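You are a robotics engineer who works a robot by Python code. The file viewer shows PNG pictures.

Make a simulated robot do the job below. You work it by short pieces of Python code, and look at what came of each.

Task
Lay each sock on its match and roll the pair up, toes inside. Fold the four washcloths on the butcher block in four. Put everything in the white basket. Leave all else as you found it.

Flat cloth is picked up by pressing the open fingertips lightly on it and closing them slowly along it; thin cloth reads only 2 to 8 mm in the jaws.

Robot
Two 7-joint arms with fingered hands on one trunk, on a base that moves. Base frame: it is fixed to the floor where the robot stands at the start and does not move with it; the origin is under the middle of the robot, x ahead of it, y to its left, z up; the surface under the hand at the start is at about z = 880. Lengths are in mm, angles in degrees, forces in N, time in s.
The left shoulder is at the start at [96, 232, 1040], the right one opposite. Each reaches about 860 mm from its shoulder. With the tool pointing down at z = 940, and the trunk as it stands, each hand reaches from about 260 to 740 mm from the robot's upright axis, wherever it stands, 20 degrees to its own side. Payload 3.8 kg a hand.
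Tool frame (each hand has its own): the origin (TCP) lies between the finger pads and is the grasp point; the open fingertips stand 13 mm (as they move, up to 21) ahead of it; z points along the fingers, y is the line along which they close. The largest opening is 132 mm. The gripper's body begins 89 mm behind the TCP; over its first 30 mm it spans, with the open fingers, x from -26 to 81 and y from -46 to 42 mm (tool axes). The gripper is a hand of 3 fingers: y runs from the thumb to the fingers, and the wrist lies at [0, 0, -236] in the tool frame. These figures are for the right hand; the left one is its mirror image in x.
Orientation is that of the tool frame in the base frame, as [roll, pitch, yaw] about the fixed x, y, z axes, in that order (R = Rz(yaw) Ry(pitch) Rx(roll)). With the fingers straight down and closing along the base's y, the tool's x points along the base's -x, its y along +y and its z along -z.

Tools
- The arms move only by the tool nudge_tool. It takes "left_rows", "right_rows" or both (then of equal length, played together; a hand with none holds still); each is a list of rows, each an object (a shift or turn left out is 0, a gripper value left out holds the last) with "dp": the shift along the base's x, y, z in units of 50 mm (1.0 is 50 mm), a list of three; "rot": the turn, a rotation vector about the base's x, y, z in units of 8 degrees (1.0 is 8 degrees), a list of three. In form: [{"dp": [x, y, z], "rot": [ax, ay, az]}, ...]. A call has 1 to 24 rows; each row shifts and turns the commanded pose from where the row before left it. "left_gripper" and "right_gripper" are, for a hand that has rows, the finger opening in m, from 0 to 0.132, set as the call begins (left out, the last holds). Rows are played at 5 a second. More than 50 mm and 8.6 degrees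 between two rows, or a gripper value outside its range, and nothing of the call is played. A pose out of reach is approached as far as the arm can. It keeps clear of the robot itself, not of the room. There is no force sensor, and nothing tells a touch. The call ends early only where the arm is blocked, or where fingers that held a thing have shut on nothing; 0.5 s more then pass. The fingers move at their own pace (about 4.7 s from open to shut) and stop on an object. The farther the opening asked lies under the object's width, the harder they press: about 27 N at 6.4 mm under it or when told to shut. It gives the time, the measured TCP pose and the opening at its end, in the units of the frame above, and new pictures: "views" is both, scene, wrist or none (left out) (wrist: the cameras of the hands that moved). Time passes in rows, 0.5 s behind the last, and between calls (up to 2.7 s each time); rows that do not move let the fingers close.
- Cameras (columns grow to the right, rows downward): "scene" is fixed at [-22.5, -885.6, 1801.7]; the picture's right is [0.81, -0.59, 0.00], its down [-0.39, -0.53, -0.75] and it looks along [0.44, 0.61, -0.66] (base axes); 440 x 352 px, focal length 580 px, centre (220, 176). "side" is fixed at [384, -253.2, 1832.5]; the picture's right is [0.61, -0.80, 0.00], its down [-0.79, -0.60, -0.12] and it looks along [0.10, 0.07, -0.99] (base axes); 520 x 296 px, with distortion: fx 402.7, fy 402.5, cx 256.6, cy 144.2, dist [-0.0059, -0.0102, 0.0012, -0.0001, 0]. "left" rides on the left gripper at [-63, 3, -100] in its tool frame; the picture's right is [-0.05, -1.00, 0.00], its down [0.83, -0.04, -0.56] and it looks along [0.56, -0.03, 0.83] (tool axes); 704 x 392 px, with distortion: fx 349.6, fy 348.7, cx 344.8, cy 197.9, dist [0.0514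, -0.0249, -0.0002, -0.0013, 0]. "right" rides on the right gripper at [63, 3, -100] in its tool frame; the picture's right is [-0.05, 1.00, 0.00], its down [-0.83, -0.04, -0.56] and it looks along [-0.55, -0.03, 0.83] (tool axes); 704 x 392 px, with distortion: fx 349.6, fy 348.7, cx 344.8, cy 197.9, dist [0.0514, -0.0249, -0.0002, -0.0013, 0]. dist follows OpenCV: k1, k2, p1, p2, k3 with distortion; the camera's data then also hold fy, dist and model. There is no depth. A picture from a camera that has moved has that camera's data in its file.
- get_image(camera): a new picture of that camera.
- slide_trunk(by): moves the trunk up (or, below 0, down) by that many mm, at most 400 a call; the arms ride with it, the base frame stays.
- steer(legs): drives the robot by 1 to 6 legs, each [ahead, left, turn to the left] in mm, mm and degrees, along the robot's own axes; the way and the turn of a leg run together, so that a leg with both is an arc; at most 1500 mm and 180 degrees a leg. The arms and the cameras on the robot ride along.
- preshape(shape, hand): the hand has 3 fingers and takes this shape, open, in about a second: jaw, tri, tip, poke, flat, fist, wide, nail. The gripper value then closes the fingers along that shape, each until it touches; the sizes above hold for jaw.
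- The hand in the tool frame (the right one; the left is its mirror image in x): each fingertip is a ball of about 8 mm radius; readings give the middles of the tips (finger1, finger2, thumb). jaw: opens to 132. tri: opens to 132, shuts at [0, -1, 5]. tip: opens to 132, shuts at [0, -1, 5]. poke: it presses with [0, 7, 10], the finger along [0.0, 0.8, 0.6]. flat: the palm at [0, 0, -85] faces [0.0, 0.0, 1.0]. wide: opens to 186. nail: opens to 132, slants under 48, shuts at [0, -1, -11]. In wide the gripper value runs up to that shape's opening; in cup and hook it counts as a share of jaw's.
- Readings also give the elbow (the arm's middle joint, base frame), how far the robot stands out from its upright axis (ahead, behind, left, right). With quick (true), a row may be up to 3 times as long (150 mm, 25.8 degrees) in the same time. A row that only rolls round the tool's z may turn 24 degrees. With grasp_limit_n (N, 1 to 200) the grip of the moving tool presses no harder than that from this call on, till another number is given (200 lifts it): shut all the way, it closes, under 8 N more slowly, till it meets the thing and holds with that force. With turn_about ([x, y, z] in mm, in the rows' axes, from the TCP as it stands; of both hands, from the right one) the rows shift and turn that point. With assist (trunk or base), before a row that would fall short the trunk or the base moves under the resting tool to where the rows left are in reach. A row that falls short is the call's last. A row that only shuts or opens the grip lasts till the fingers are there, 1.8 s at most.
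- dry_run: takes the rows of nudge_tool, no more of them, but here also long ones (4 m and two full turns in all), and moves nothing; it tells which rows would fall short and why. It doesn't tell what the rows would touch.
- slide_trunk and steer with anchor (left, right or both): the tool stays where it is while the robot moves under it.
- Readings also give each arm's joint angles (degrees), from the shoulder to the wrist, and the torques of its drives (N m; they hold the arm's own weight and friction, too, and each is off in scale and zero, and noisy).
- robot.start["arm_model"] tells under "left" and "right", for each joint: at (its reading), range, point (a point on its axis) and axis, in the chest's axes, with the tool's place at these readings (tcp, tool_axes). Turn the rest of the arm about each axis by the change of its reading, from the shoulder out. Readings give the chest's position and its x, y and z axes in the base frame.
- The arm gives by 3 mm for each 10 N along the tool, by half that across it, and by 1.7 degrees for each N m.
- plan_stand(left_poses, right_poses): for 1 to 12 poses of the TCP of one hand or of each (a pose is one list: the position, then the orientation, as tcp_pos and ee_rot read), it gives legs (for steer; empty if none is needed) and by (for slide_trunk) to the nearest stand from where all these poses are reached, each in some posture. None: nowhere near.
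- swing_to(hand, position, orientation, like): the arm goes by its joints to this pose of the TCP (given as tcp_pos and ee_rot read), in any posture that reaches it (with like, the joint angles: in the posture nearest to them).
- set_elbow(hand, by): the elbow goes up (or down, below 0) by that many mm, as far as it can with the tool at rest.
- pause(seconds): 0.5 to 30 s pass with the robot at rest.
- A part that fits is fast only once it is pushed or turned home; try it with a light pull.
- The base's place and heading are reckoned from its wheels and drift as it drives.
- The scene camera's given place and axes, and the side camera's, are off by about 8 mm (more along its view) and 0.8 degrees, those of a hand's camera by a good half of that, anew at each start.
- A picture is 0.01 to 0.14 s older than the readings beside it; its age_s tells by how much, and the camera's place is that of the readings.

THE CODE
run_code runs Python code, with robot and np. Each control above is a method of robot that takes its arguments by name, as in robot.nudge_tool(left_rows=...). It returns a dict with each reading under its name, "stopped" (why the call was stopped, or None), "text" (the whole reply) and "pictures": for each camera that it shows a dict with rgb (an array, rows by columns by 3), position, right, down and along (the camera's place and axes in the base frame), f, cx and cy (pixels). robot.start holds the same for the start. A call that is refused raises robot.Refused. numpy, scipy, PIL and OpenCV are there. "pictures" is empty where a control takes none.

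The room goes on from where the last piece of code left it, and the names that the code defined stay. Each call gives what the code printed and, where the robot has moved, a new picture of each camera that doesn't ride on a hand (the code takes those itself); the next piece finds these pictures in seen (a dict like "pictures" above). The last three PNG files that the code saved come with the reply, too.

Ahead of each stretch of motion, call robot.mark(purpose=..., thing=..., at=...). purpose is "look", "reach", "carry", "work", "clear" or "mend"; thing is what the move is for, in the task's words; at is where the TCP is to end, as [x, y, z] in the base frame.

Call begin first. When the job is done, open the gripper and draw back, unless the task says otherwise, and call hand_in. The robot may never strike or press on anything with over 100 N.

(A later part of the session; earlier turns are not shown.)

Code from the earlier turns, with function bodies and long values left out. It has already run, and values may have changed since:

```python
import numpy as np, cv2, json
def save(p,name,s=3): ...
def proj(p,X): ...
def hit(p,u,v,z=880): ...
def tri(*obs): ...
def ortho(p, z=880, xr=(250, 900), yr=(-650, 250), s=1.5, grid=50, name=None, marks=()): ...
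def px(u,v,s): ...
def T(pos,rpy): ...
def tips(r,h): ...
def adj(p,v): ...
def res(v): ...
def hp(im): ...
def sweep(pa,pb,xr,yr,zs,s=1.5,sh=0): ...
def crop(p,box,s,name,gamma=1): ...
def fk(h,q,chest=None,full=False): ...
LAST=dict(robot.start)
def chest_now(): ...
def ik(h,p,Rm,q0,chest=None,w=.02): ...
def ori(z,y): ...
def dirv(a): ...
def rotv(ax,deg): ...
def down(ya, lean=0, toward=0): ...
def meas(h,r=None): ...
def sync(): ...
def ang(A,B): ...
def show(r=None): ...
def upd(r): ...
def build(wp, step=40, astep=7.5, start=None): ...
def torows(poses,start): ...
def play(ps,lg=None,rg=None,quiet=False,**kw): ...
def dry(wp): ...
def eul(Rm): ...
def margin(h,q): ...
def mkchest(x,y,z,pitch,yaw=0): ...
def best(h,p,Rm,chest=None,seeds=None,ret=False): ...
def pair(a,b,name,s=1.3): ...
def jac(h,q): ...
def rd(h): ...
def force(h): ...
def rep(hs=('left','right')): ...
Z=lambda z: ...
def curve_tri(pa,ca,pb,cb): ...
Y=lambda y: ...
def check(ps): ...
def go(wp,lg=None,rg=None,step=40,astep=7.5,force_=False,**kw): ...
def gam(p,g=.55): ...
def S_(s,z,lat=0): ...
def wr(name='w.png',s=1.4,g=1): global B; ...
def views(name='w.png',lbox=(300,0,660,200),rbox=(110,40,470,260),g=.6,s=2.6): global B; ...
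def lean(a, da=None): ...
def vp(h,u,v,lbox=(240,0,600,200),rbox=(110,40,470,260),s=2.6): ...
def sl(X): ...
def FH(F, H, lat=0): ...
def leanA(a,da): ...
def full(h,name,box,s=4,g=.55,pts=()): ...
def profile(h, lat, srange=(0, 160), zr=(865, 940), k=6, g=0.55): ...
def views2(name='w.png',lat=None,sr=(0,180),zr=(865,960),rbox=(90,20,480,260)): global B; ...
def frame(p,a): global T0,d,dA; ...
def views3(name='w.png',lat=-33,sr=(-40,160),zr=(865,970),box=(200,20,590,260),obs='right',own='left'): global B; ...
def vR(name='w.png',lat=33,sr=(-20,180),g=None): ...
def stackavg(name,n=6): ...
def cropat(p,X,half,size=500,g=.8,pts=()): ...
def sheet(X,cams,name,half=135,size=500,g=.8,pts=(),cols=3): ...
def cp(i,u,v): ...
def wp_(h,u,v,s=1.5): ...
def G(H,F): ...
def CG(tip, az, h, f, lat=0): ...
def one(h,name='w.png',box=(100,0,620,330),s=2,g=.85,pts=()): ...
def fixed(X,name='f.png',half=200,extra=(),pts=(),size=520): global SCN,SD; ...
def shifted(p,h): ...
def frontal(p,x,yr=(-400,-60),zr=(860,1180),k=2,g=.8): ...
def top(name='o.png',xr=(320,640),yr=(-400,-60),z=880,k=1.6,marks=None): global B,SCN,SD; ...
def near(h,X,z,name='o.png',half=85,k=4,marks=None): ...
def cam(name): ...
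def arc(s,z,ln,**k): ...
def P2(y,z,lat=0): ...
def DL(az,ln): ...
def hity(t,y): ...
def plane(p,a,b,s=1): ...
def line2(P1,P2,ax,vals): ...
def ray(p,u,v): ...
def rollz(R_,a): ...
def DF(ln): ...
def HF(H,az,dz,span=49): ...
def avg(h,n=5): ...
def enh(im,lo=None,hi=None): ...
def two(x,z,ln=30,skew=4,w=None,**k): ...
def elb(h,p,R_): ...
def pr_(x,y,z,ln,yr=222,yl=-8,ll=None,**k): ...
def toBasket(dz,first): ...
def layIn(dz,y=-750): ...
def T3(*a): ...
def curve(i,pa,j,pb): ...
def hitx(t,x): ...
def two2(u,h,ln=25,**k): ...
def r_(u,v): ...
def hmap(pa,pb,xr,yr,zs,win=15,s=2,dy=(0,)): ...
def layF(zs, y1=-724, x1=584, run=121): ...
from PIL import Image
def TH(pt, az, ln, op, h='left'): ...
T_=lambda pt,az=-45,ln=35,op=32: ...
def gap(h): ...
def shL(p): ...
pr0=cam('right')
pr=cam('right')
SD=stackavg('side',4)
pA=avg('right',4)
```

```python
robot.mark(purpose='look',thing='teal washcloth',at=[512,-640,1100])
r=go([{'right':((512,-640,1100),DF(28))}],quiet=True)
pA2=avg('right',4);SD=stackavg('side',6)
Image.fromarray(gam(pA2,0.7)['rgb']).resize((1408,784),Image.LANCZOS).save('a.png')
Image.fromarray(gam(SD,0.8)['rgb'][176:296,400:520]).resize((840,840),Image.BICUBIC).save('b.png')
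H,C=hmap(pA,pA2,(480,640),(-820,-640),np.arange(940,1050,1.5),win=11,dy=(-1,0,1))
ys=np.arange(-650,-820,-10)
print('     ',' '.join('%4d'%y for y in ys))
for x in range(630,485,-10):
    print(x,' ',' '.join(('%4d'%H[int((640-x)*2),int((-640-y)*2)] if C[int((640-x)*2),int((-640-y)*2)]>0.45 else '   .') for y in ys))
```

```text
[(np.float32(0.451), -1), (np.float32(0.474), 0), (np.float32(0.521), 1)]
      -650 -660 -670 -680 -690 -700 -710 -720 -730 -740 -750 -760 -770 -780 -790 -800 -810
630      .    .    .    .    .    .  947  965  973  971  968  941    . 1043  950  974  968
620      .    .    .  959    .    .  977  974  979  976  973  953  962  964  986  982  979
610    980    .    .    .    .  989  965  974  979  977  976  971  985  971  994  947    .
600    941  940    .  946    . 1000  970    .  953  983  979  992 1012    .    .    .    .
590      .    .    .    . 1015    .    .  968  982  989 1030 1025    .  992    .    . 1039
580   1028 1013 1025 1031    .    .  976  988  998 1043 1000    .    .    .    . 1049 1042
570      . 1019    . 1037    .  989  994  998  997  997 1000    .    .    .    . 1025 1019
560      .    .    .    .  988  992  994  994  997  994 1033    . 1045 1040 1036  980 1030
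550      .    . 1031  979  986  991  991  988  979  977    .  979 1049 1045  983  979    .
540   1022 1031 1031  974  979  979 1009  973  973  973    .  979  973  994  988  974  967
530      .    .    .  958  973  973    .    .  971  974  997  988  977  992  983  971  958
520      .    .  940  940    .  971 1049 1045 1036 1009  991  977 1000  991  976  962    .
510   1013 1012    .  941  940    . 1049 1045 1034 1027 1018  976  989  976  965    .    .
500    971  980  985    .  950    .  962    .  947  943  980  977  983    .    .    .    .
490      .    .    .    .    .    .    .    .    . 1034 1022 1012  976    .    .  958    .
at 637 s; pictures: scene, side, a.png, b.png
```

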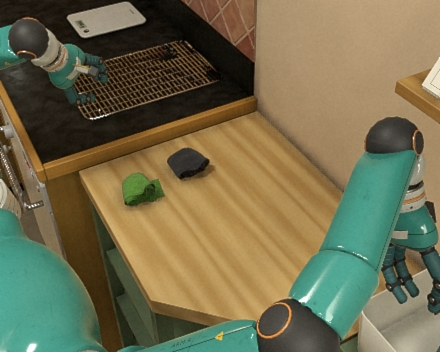

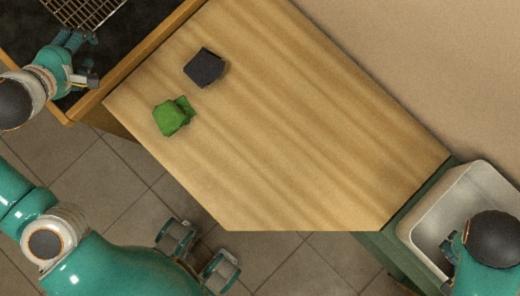

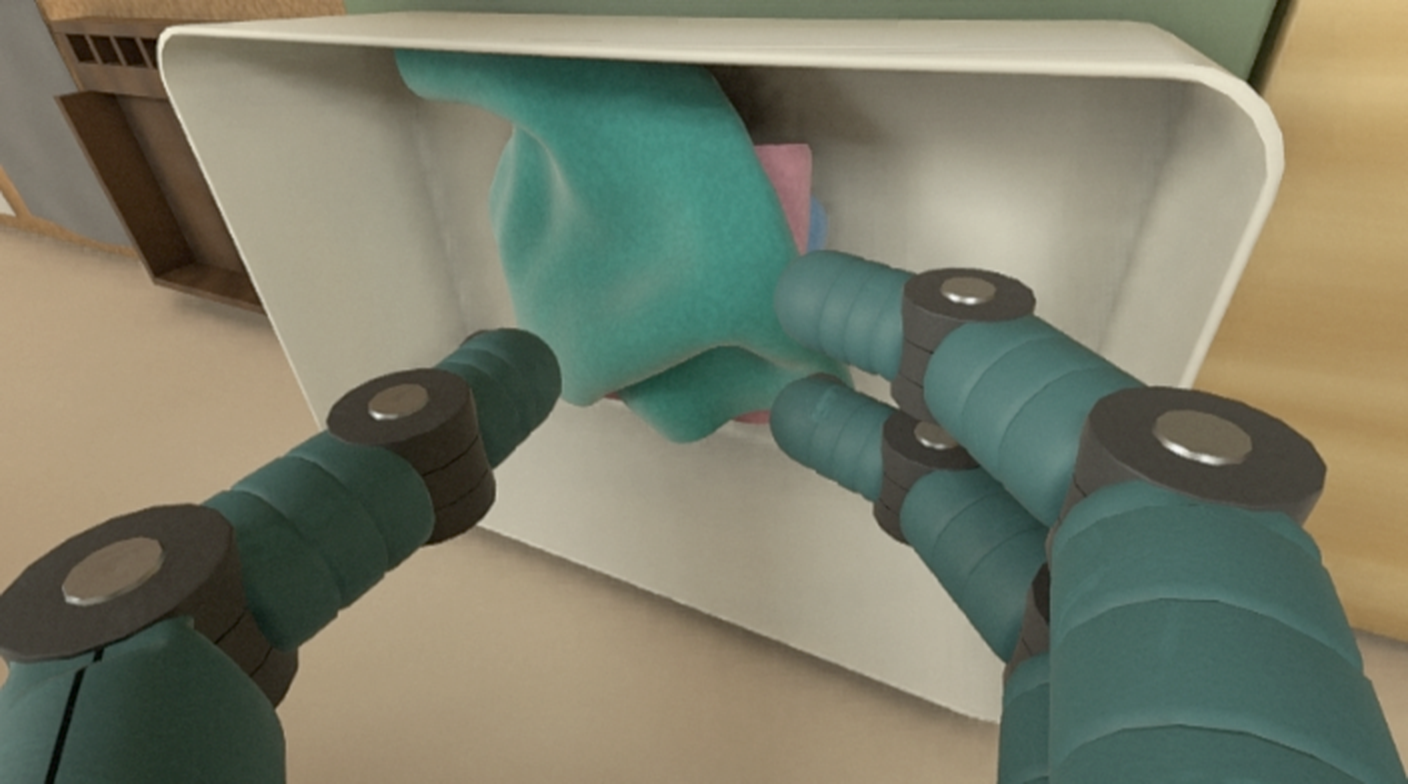

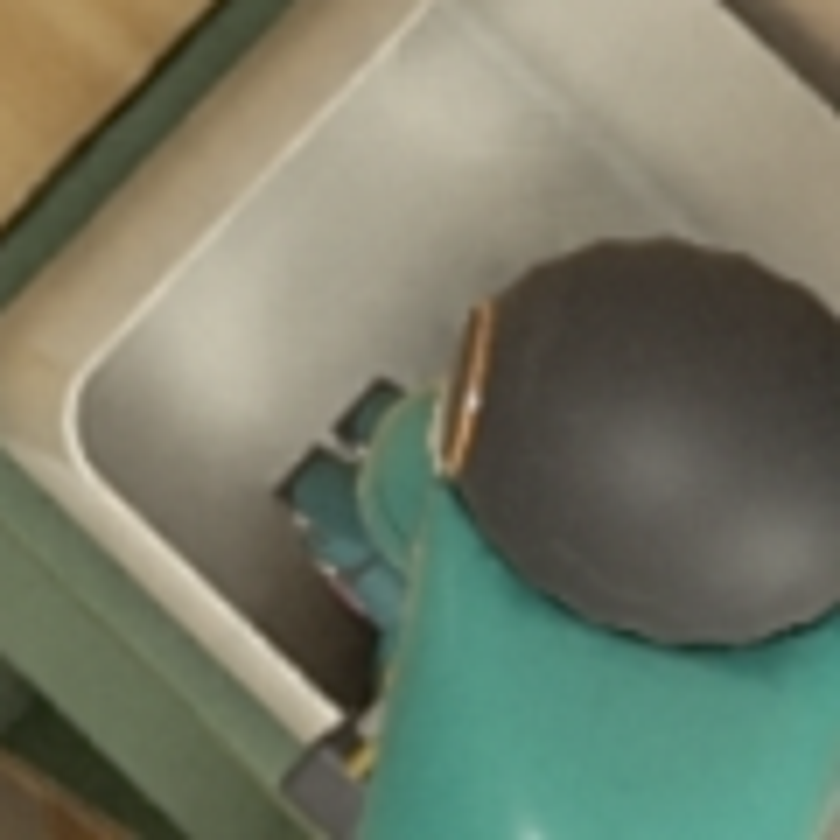

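```python
for nm,a,b in [('pink corner',(878,37),(808,146)),('far bulge',(720,403),(685,441)),('wrinkle',(522,35),(515,122)),('top bulge',(608,363),(578,405)),('junction',(632,352),(610,395)),('spine x pink',(828,38),(755,146))]:
    X,e=tri((pA,a[0]/2,a[1]/2),(pA2,b[0]/2,b[1]/2));print(nm,X.round(),np.round(e,1))
H,C=hmap(pA,pA2,(480,640),(-820,-640),np.arange(940,1030,1.5),win=15,dy=(1,2,3,4))
ys=np.arange(-650,-820,-10)
print('     ',' '.join('%4d'%y for y in ys))
for x in range(630,485,-10):
    print(x,' ',' '.join(('%4d'%H[int((640-x)*2),int((-640-y)*2)] if C[int((640-x)*2),int((-640-y)*2)]>0.45 else '   .') for y in ys))
Image.fromarray(np.hstack([ortho(gam(p_,0.7),z=980,xr=(450,650),yr=(-850,-620),s=3,grid=20) for p_ in (pA,pA2)])).save('a.png')
```

```text
pink corner [ 513. -677.  931.] [0.1 0.1]
far bulge [ 636. -736.  963.] [0.3 0.3]
wrinkle [ 496. -811.  935.] [0.8 0.8]
top bulge [ 596. -757. 1002.] [1.2 1.2]
junction [ 613. -770.  967.] [0.3 0.3]
spine x pink [ 508. -688.  952.] [1.6 1.6]
[(np.float32(0.435), 1), (np.float32(0.494), 2), (np.float32(0.487), 3), (np.float32(0.414), 4)]
      -650 -660 -670 -680 -690 -700 -710 -720 -730 -740 -750 -760 -770 -780 -790 -800 -810
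630      .    .    .    .    .    .    .  965  973  970  967    .    .    .    .  974  970
620      .    .    .    .    .    .  976  971  976  973  971    .  971  962  988    .    .
610      .    .    .    .    .  989  992  971  976  976  974  971  985  970    .    .    .
600      .    .    .    .    . 1001    .  967  970  982  977  992    .    .    .    .    .
590      .    .    .    . 1016    .    .  973  994  991    .    .    .    .    .    .    .
580      . 1010 1022    .    .    .  985  992  997  997  997    .    .    .    .    .    .
570      .    .    .    .    .  992  992  992  992  995  995  991    .    .    .  976  971
560      .    .    .    .  985  988  991  991  992  991  991    .  982  979  979  976  971
550      .    .    .  976  982  983  983  983  976  974  974  973  973  973  973  974  970
540   1018    .    .  968  974  976  973  970  970  970  970  971  971  968  977  970  964
530      .    .    .  955  968  970  968  968  968  970  973  971  970  967  967  968  959
520      .    .    .  940  959  967  968  968  968  973  973  973  965  988  973  964  952
510      .    .    .    .  940  961  964  967  968  971  974  973  967  986  964  956    .
500    970  985  985    .    .    .  962  964  967  971  973  974  971  970  962  955  947
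490      .    .    .    .    .    .    .    .    .    .    .    .  974    .    .    .    .
at 637 s; pictures: a.png
```

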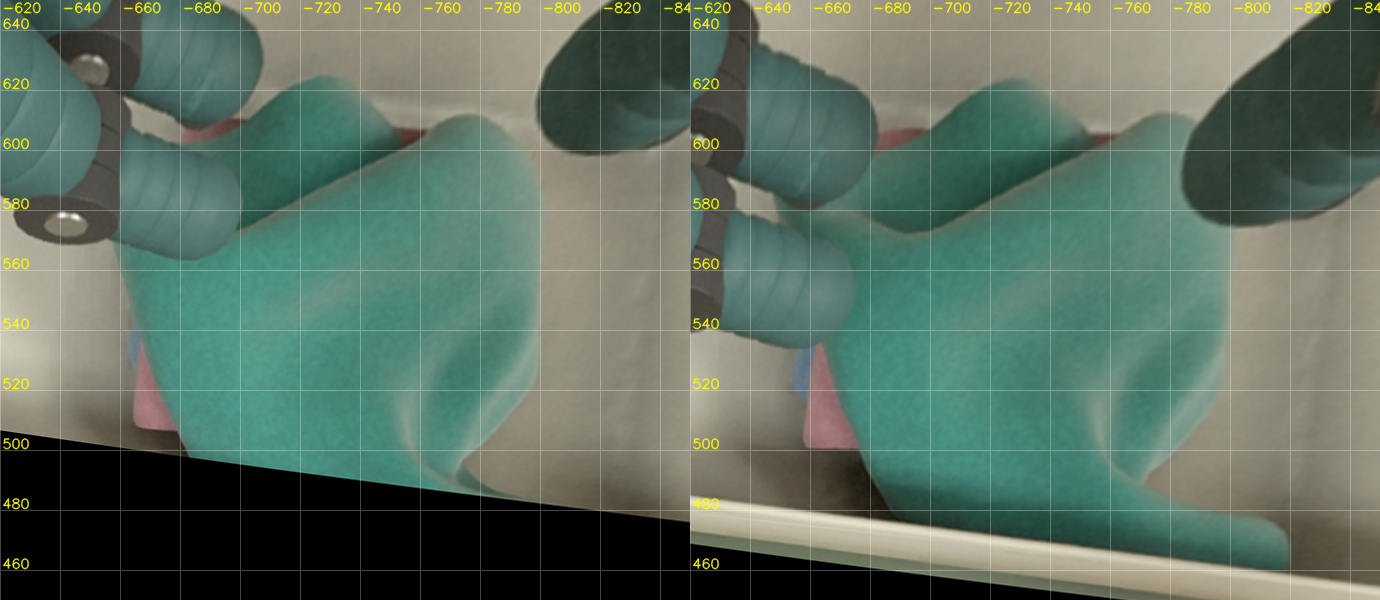

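```python
robot.mark(purpose='mend',thing='teal washcloth',at=[551,-671,975])
(pS,RS),oS=CG((548,-664),110,(-32,988),(14,958));print(pS,oS)
r=go([{'right':(pS-RS[:,2]*55+np.array([0,-8,10]),RS)},{'right':(pS-RS[:,2]*18,RS)},{'right':(pS,RS),'n':2}],rg=oS,grasp_limit_n=200,quiet=True)
pr0=cam('right')
r=go([{'right':(pS,RS),'n':8}],rg=0,grasp_limit_n=25,quiet=True)
pr=cam('right');print(gap('right'),LAST['right_opening'])
Image.fromarray(np.vstack([gam(pr0,0.75)['rgb'],gam(pr,0.75)['rgb']])).resize((1232,1372),Image.LANCZOS).save('a.png')
```

```text
[ 549.95094596 -669.36017998  976.22297991] 38.918120870983955
8.551401413146213 0.0
at 643 s; pictures: scene, side, a.png
```

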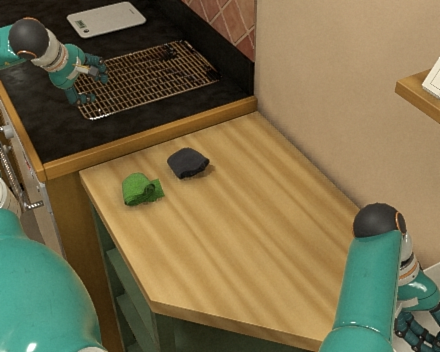

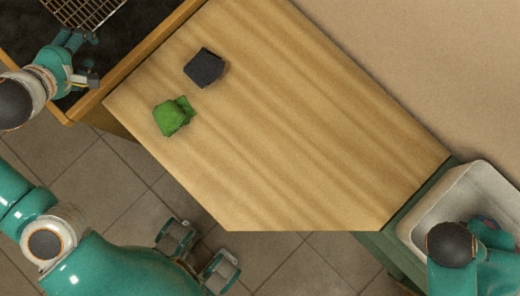

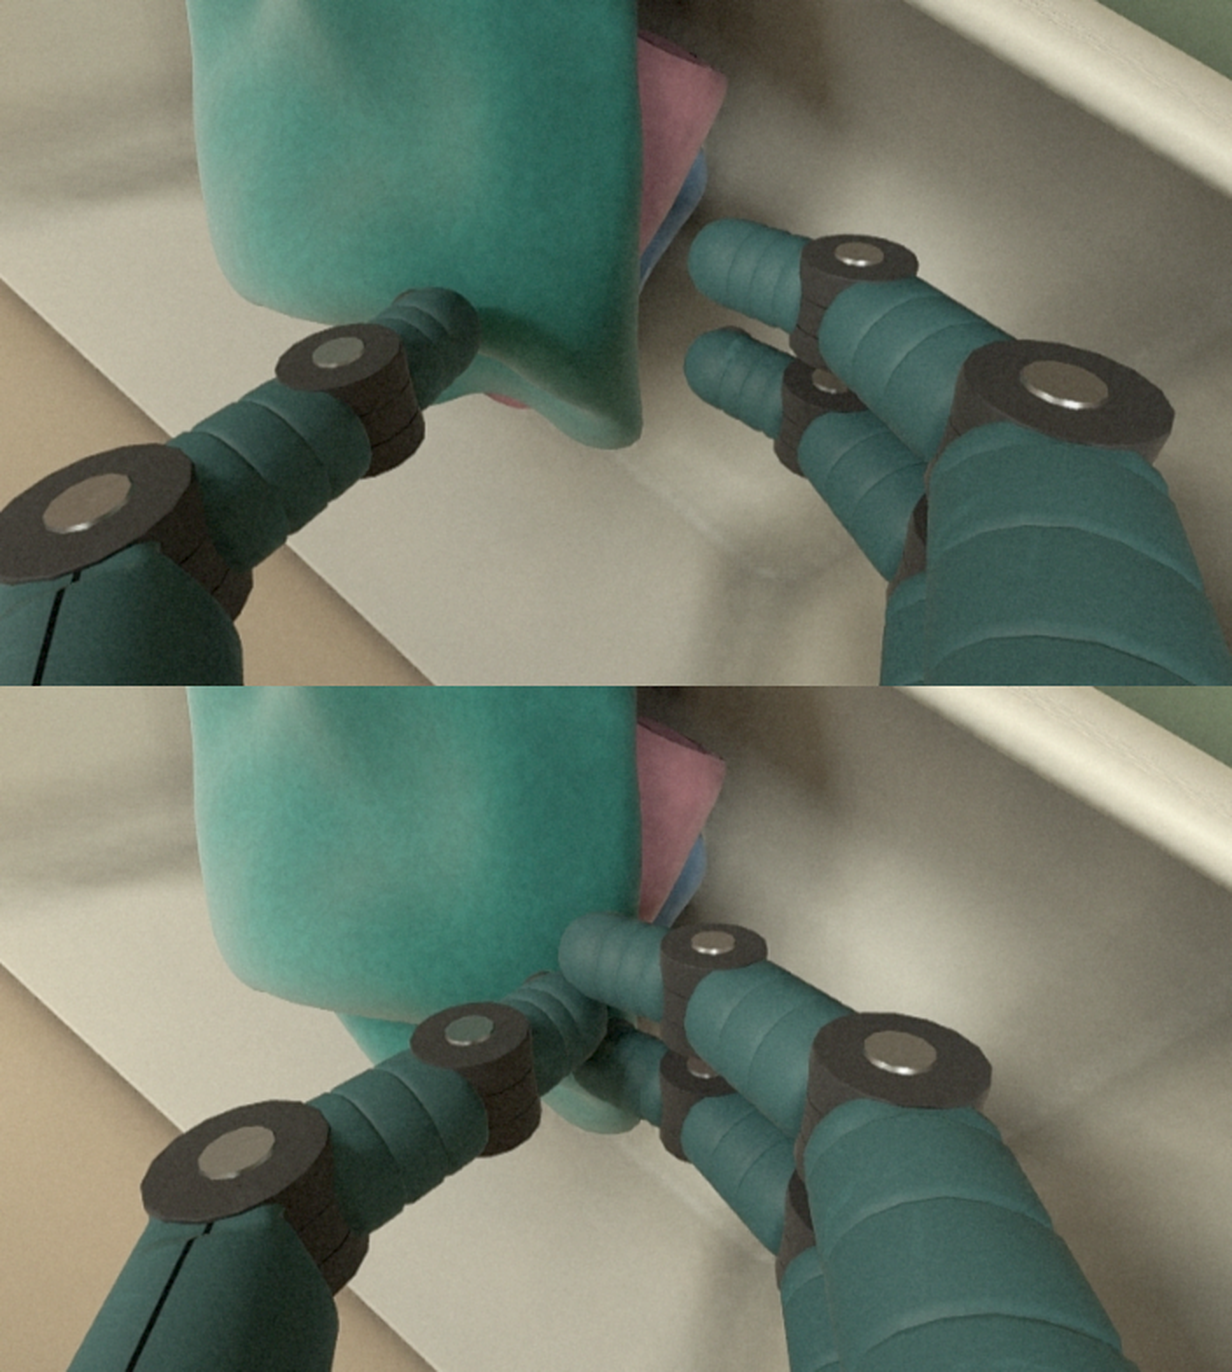

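```python
pC=avg('right',4)
for nm,a,b in [('pink corner',(808,146),(724,78)),('spine end',(850,385),(635,440)),('top bulge',(578,405),(240,298))]:
    X,e=tri((pA2,a[0]/2,a[1]/2),(pr0,b[0]/1.75,b[1]/1.75));print(nm,X.round(),np.round(e,1))
def show_h(H,C,xr,yr,st=8,th=.4):
    ys=np.arange(yr[1]-4,yr[0],-st)
    print('     ',' '.join('%4d'%y for y in ys))
    for x in np.arange(xr[1]-4,xr[0],-st):
        print(x,' ',' '.join(('%4d'%H[int((xr[1]-x)*2),int((yr[1]-y)*2)] if C[int((xr[1]-x)*2),int((yr[1]-y)*2)]>th else '   .') for y in ys))
H,C=hmap(pA,pC,(500,610),(-770,-640),np.arange(925,1005,1.0),win=13,dy=(-2,-1,0,1,2,3));show_h(H,C,(500,610),(-770,-640))
Image.fromarray(np.hstack([ortho(gam(p_,0.7),z=955,xr=(470,650),yr=(-800,-620),s=3,grid=20) for p_ in (pA,pA2,pr0)])).save('a.png')
```

```text
pink corner [ 516. -681.  919.] [0.9 0.9]
spine end [ 604. -659.  948.] [1.4 1.4]
top bulge [ 609. -775.  984.] [0.1 0.1]
[(np.float32(0.347), -2), (np.float32(0.362), -1), (np.float32(0.415), 0), (np.float32(0.399), 1), (np.float32(0.359), 2), (np.float32(0.348), 3)]
      -644 -652 -660 -668 -676 -684 -692 -700 -708 -716 -724 -732 -740 -748 -756 -764
606    951  967    .  950    .  958    .  949    .    .    .    .  978  976  977  982
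598    952    .    .    .  957  957    .  951    .    .  925    .  979  927    .    .
590    972    .    .    .  967    .    .    .    .    .  982    .  991  992    .    .
582    973    .    .  994    .    .  937  968  966  983  983    .  992  992  991    .
574      .    .    .  996    .    .  951  967    .    .    .  990  991  991    .    .
566    985    .  962    .    .    .    . 1004    .  988  989  989  987    .    .    .
558    946    .    .    .    .    .    .  983  986  987  983    .    .    .    .    .
550    956    .    .    .    .    .  978  979  977    .    .  937    .  968  967  967
542    929    .    .    .    .    .  971  973    .    .  966  965  965  965  966  966
534    925    .    .    .  949  947  967  968  967  966  964  964  965  966  966  966
526    930    .    .  929  925  951  960  966  966  964  964  964  966    .    .    .
518    944    .    .  997  925  926  957  961  963  964  964    . 1004    .    .    .
510    987    .    .    .    .  930  931  949    .    .    .    .    .    .    .    .
502    979  950  944  940    .  938  953  952    .  970    .    .    .    .    .    .
at 643 s; pictures: a.png
```

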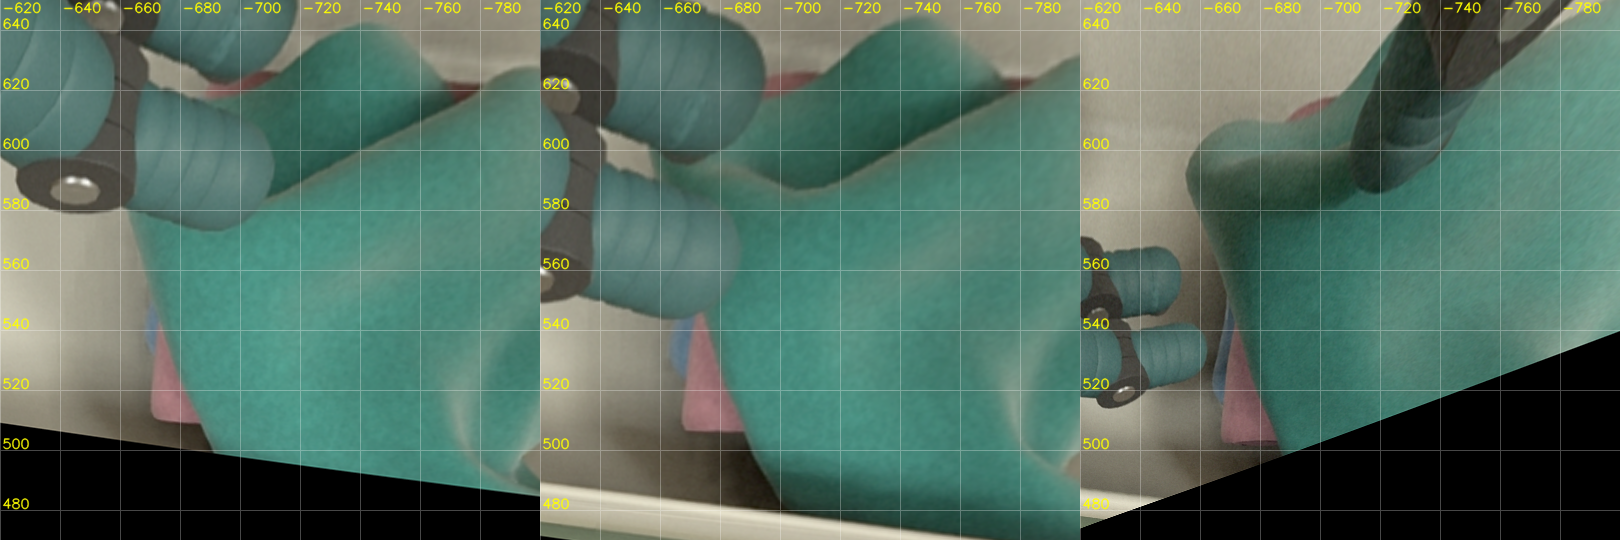

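```python
(pS,RS),oS=CG((544,-675),108,(-35,974),(13,945));print(pS,oS)
r=go([{'right':(pS-RS[:,2]*26+Z(8),RS),'n':7},{'right':(pS,RS),'n':3}],rg=oS,grasp_limit_n=200,quiet=True)
pr0=cam('right')
r=go([{'right':(pS,RS),'n':8}],rg=0,grasp_limit_n=25,quiet=True)
pr=cam('right');print(gap('right'),LAST['right_opening'])
Image.fromarray(np.vstack([gam(pr0,0.75)['rgb'],gam(pr,0.75)['rgb']])).resize((1232,1372),Image.LANCZOS).save('a.png')
```

```text
[ 546.41560565 -682.43446973  962.8345043 ] 40.08029957123982
13.499980275074186 0.0
at 649 s; pictures: scene, side, a.png
```

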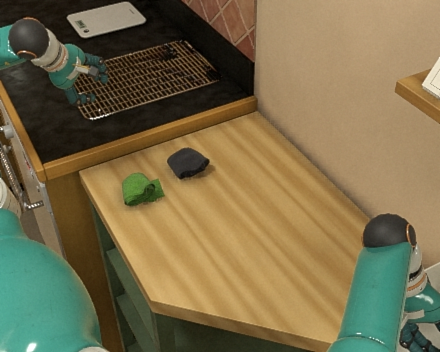

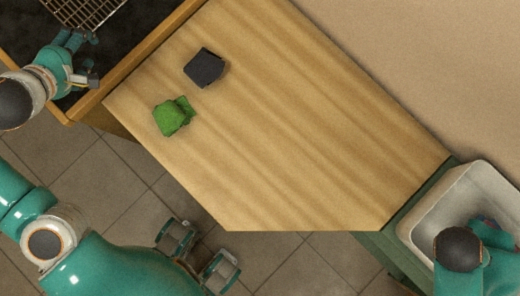

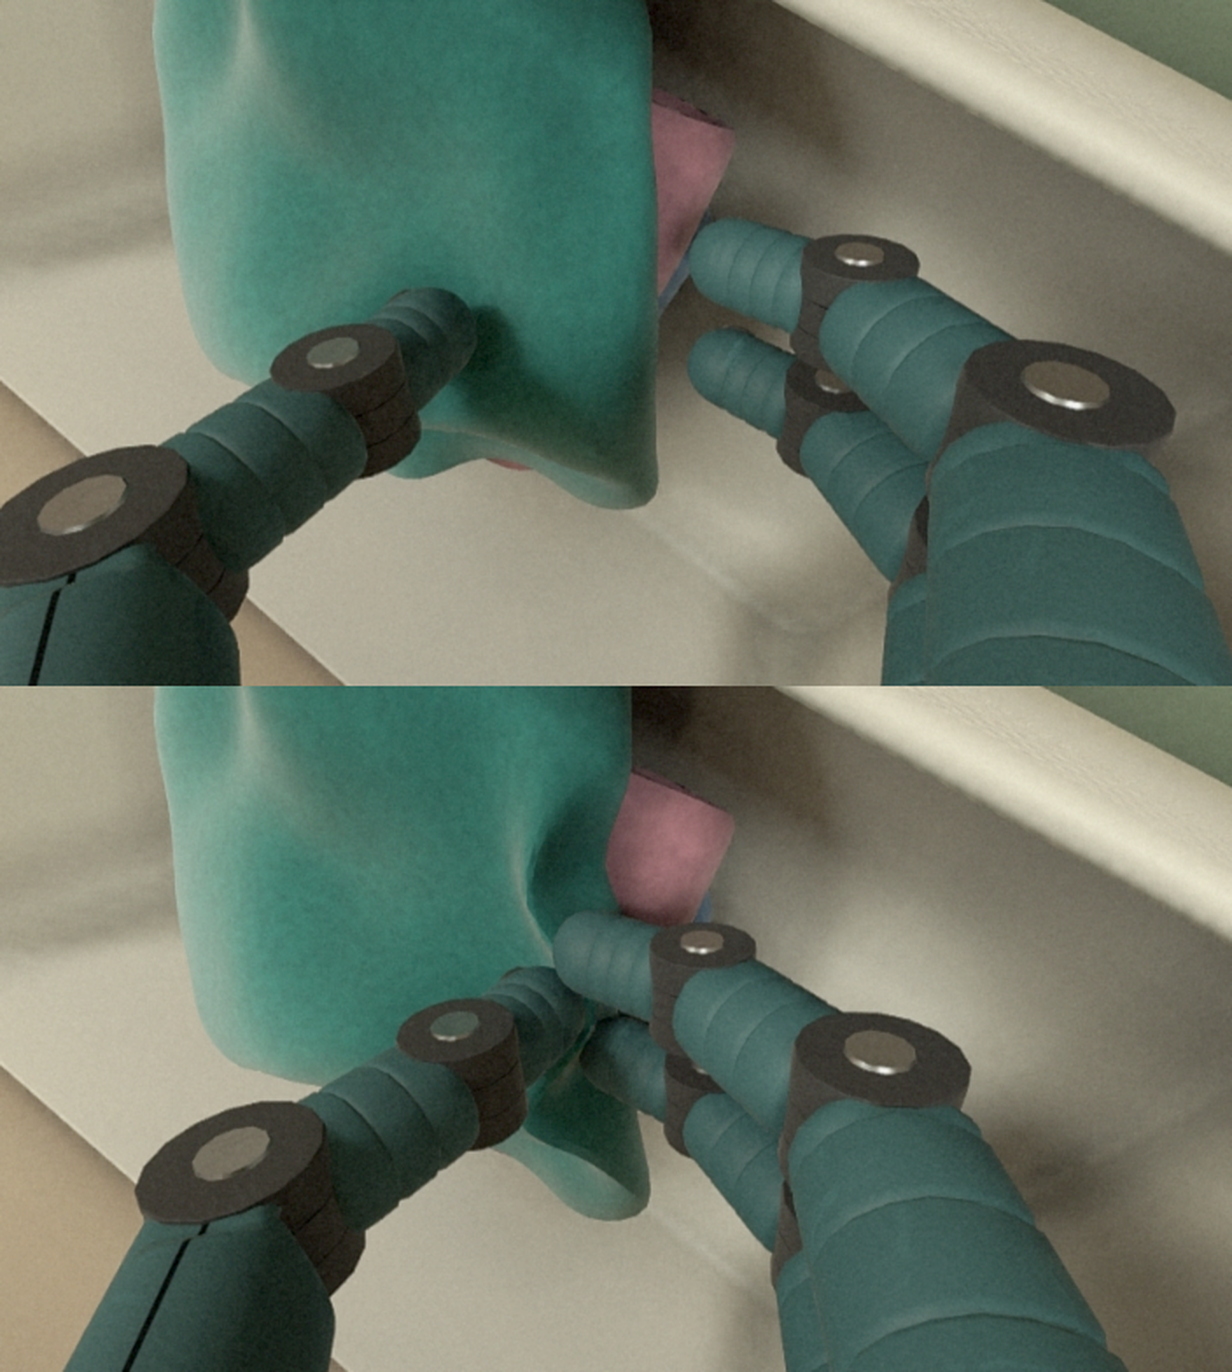

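```python
r=go([{'right':((547,-688,985),down(108,33,-72)),'n':2},{'right':((550,-700,1040),down(108,40,-70)),'n':3},{'right':((552,-700,1100),down(110,48,-68)),'n':3}],quiet=True)
pr=cam('right');print(gap('right'),LAST['right_opening'],r.get('stopped') if isinstance(r,dict) else '')
Image.fromarray(gam(pr,0.75)['rgb']).resize((1408,784),Image.LANCZOS).save('a.png')
```

```text
13.649707278569114 0.0 None
at 651 s; pictures: scene, side, a.png
```

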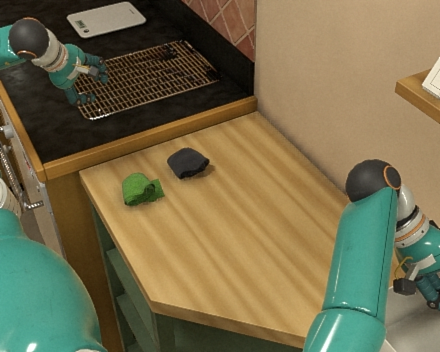

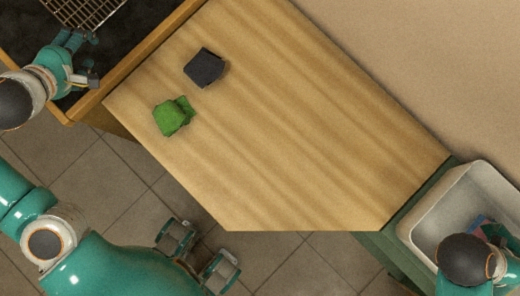

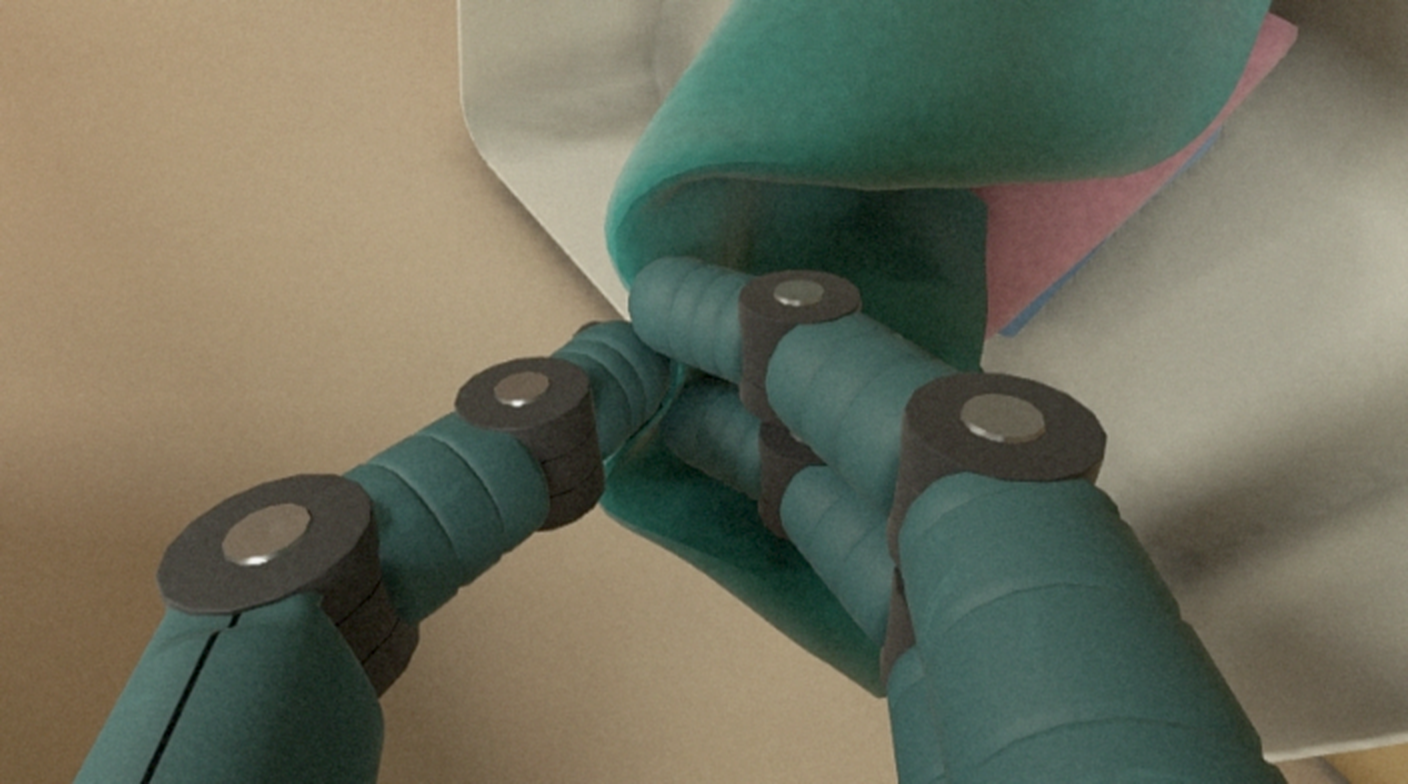

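```python
robot.mark(purpose='mend',thing='teal washcloth',at=[480,-290,1180])
r=go([{'right':((555,-675,1155),down(112,59,-66))},{'right':((552,-590,1198),down(118,67,-58))},{'right':((535,-490,1208),down(130,60,-45))},{'right':((505,-390,1200),down(146,48,-22))},{'right':((480,-290,1180),down(160,38,5)),'n':5},{'right':(None,None),'n':4}],step=30,astep=6)
print(gap('right'))
fixed(np.array([488,-303,1050.]),half=190,size=640)
```

```text
t 656.6 stopped: None base [-17.0, -228.2, 0.1] chest [35.4, -225.3, 1023.2]
  left [ 400.   164.3 1096.3] err [ 0.  -0.7  1.3] 0.2 open 29.2 q [131, 113, -50, 128, -84, 107, -111] tq [4.96, -0.79, 3.3, -2.94]
  right [ 478.8 -289.1 1180.7] err [-1.2  0.9  0.7] 0.3 open 0.0 q [159, 60, -71, 101, -83, 100, 97] tq [9.32, 1.04, 6.53, -4.81]
12.299829817653338
at 658 s; pictures: scene, side, f.png
```

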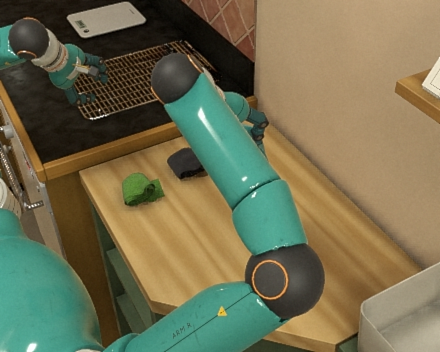

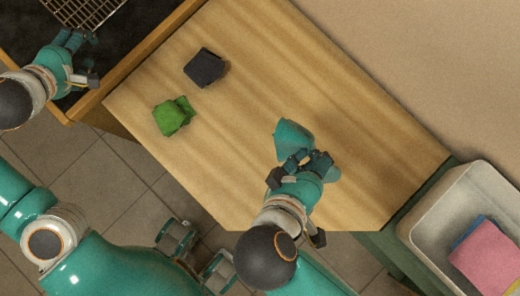

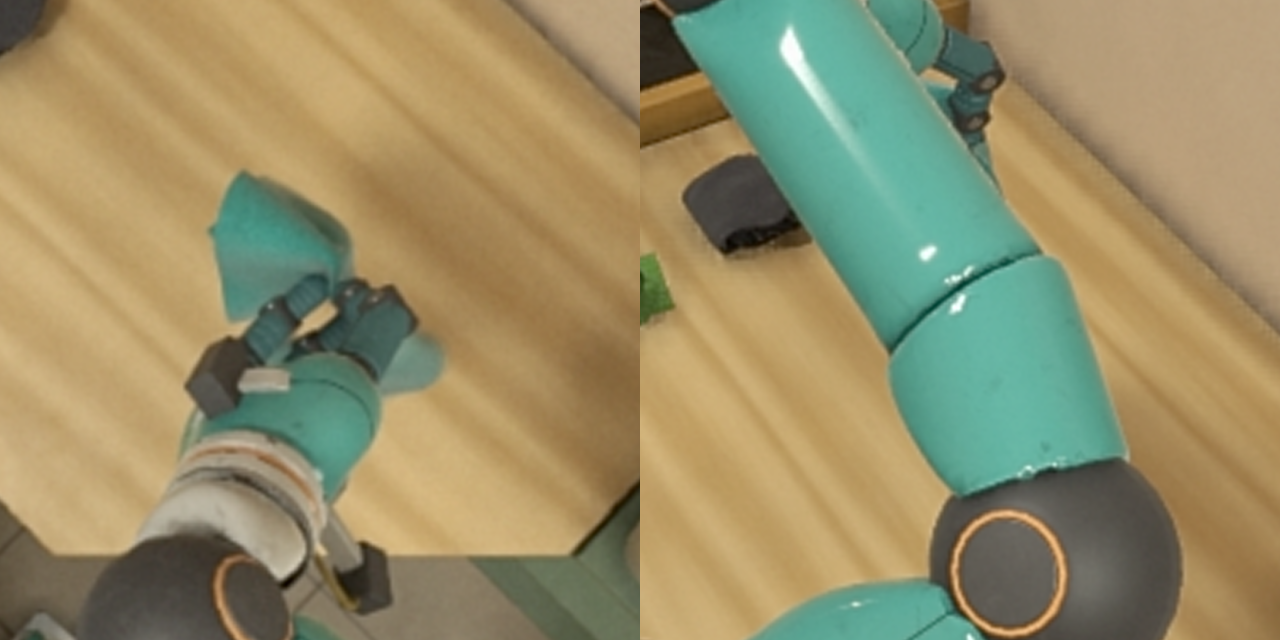

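```python
for p_,R_ in [((470,-100,1040),down(0,62,-80)),((470,-100,1020),down(177,62,-88)),((470,-240,990),down(0,62,-80)),((470,-240,990),down(177,62,-88))]:
    elb('left',np.array(p_,float),R_)
one('right','a.png',box=(0,0,704,392))
```

```text
left [ 470. -100. 1040.] q [  80.   86.  -20.  113.  -48.   59. -133.] minmargin 31.0 err 0.0 elbow [ 237.  295. 1029.]
left [ 470. -100. 1020.] q [ 88.  88. -35. 109. -37.  60.  36.] minmargin 35.0 err 0.0 elbow [ 241.  291. 1046.]
left [ 470. -240.  990.] q [  98.   70.  -46.  120.  -74.   44. -110.] minmargin 24.0 err 0.0 elbow [ 320.  230. 1019.]
left [ 470. -240.  990.] q [100.  69. -48. 113. -60.  47.  58.] minmargin 31.0 err 0.0 elbow [ 326.  223. 1023.]
at 660 s; pictures: a.png
```

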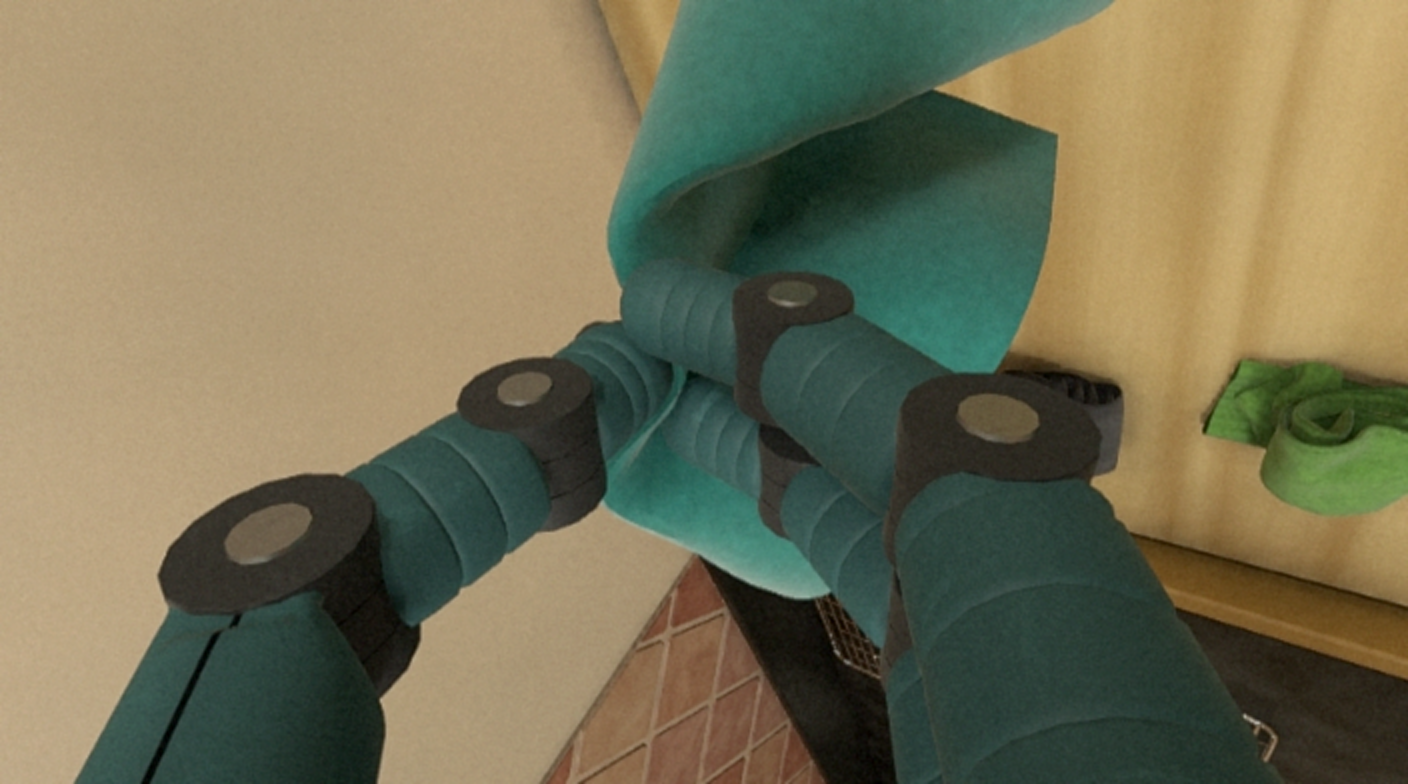

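```python
robot.mark(purpose='mend',thing='teal washcloth',at=[455,-105,1075])
elb('left',np.array([455,-105,1075.]),down(5,60,-72))
r=go([{'left':((425,40,1090),down(14,42,-30))},{'left':((455,-105,1075),down(5,60,-72)),'n':5}],astep=8)
pL=avg('left',2);pR=avg('right',2);SD=stackavg('side',3)
Image.fromarray(gam(pL,0.8)['rgb']).resize((1408,784),Image.LANCZOS).save('b.png')
sheet(np.array([485,-290,1040.]),[shifted(pL,'left'),shifted(pR,'right'),SD],'a.png',130,600,cols=3)
```

```text
left [ 455. -105. 1075.] q [  84.   88.  -16.  119.  -56.   59. -117.] minmargin 25.0 err 0.0 elbow [ 231.  296. 1048.]
t 662.6 stopped: None base [-17.0, -228.2, 0.1] chest [35.4, -225.2, 1023.5]
  left [ 455.4 -105.4 1076.5] err [ 0.4 -0.4  1.5] 0.3 open 29.2 q [122, 101, -65, 121, -41, 46, -131] tq [8.13, 2.05, 5.4, -2.1]
  right [ 478.8 -289.1 1180.7] err [-1.2  0.9  0.7] 0.3 open 0.0 q [159, 60, -71, 101, -83, 100, 97] tq [9.09, 1.05, 6.82, -4.68]
at 664 s; pictures: scene, side, b.png, a.png
```

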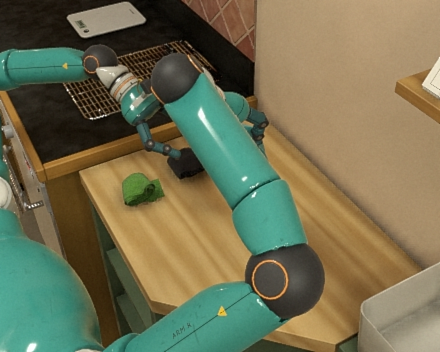

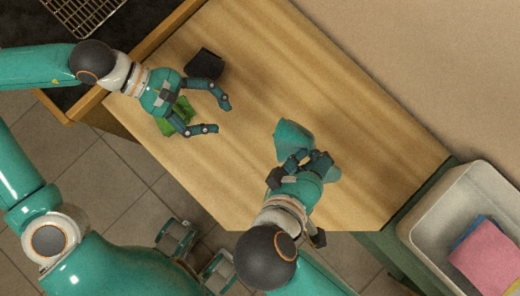

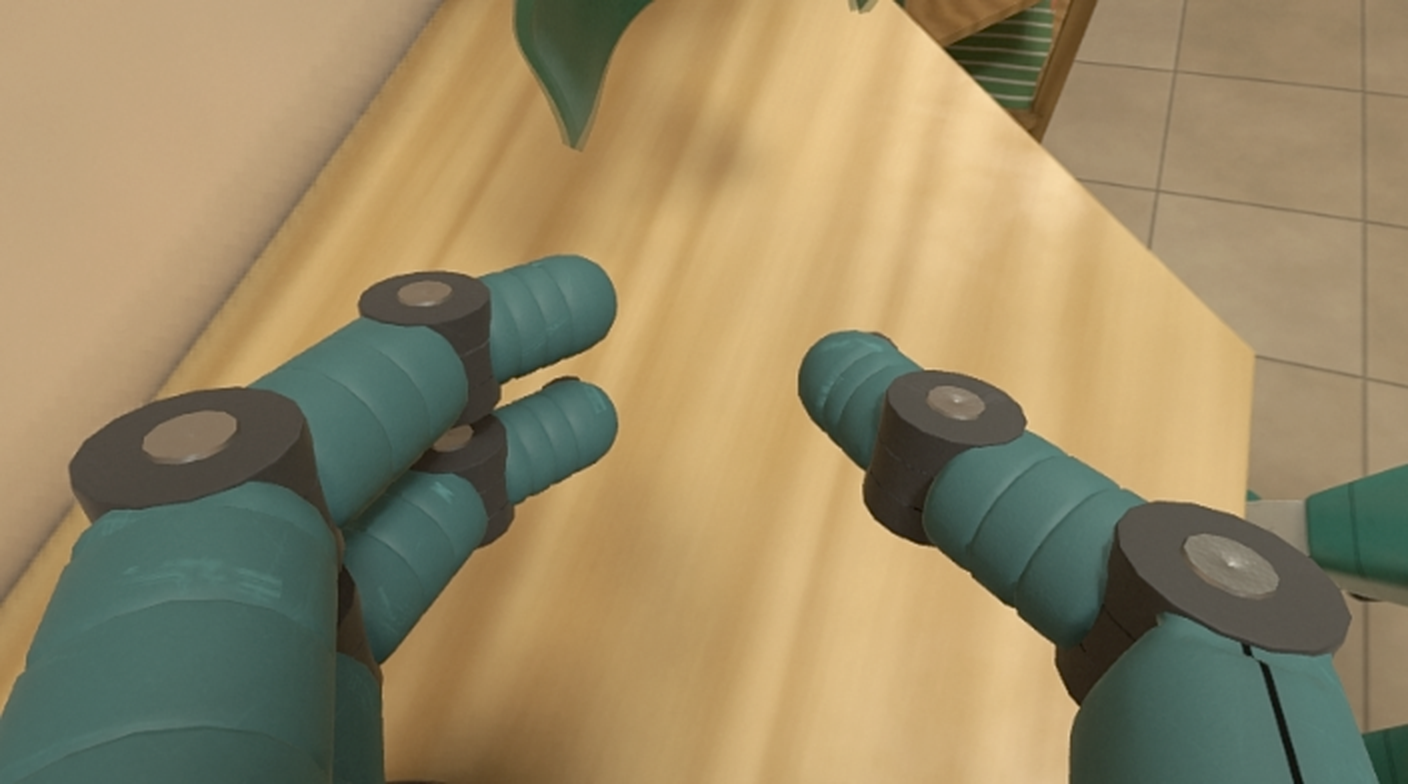

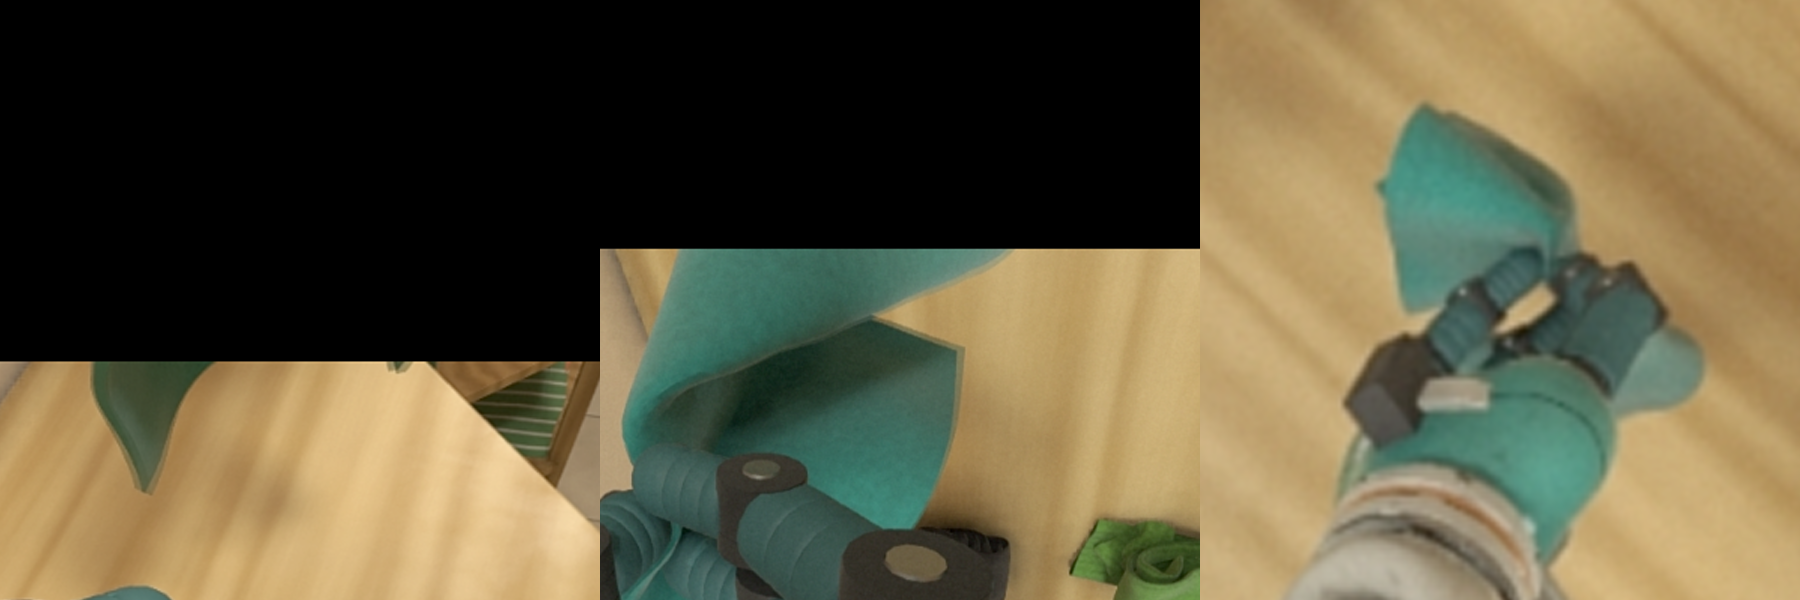

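```python
print('low',T3((0,146,494),(2,1376,186)))
print('other',T3((1,963,348),(2,1405,310)))
sheet(np.array([505,-240,1030.]),[shifted(pL,'left'),SD],'a.png',70,750,cols=2)
```

```text
low (array([ 507., -211., 1030.]), array([14.7, 14.7]))
other (array([ 463., -263., 1033.]), array([6.1, 6.1]))
at 664 s; pictures: a.png
```

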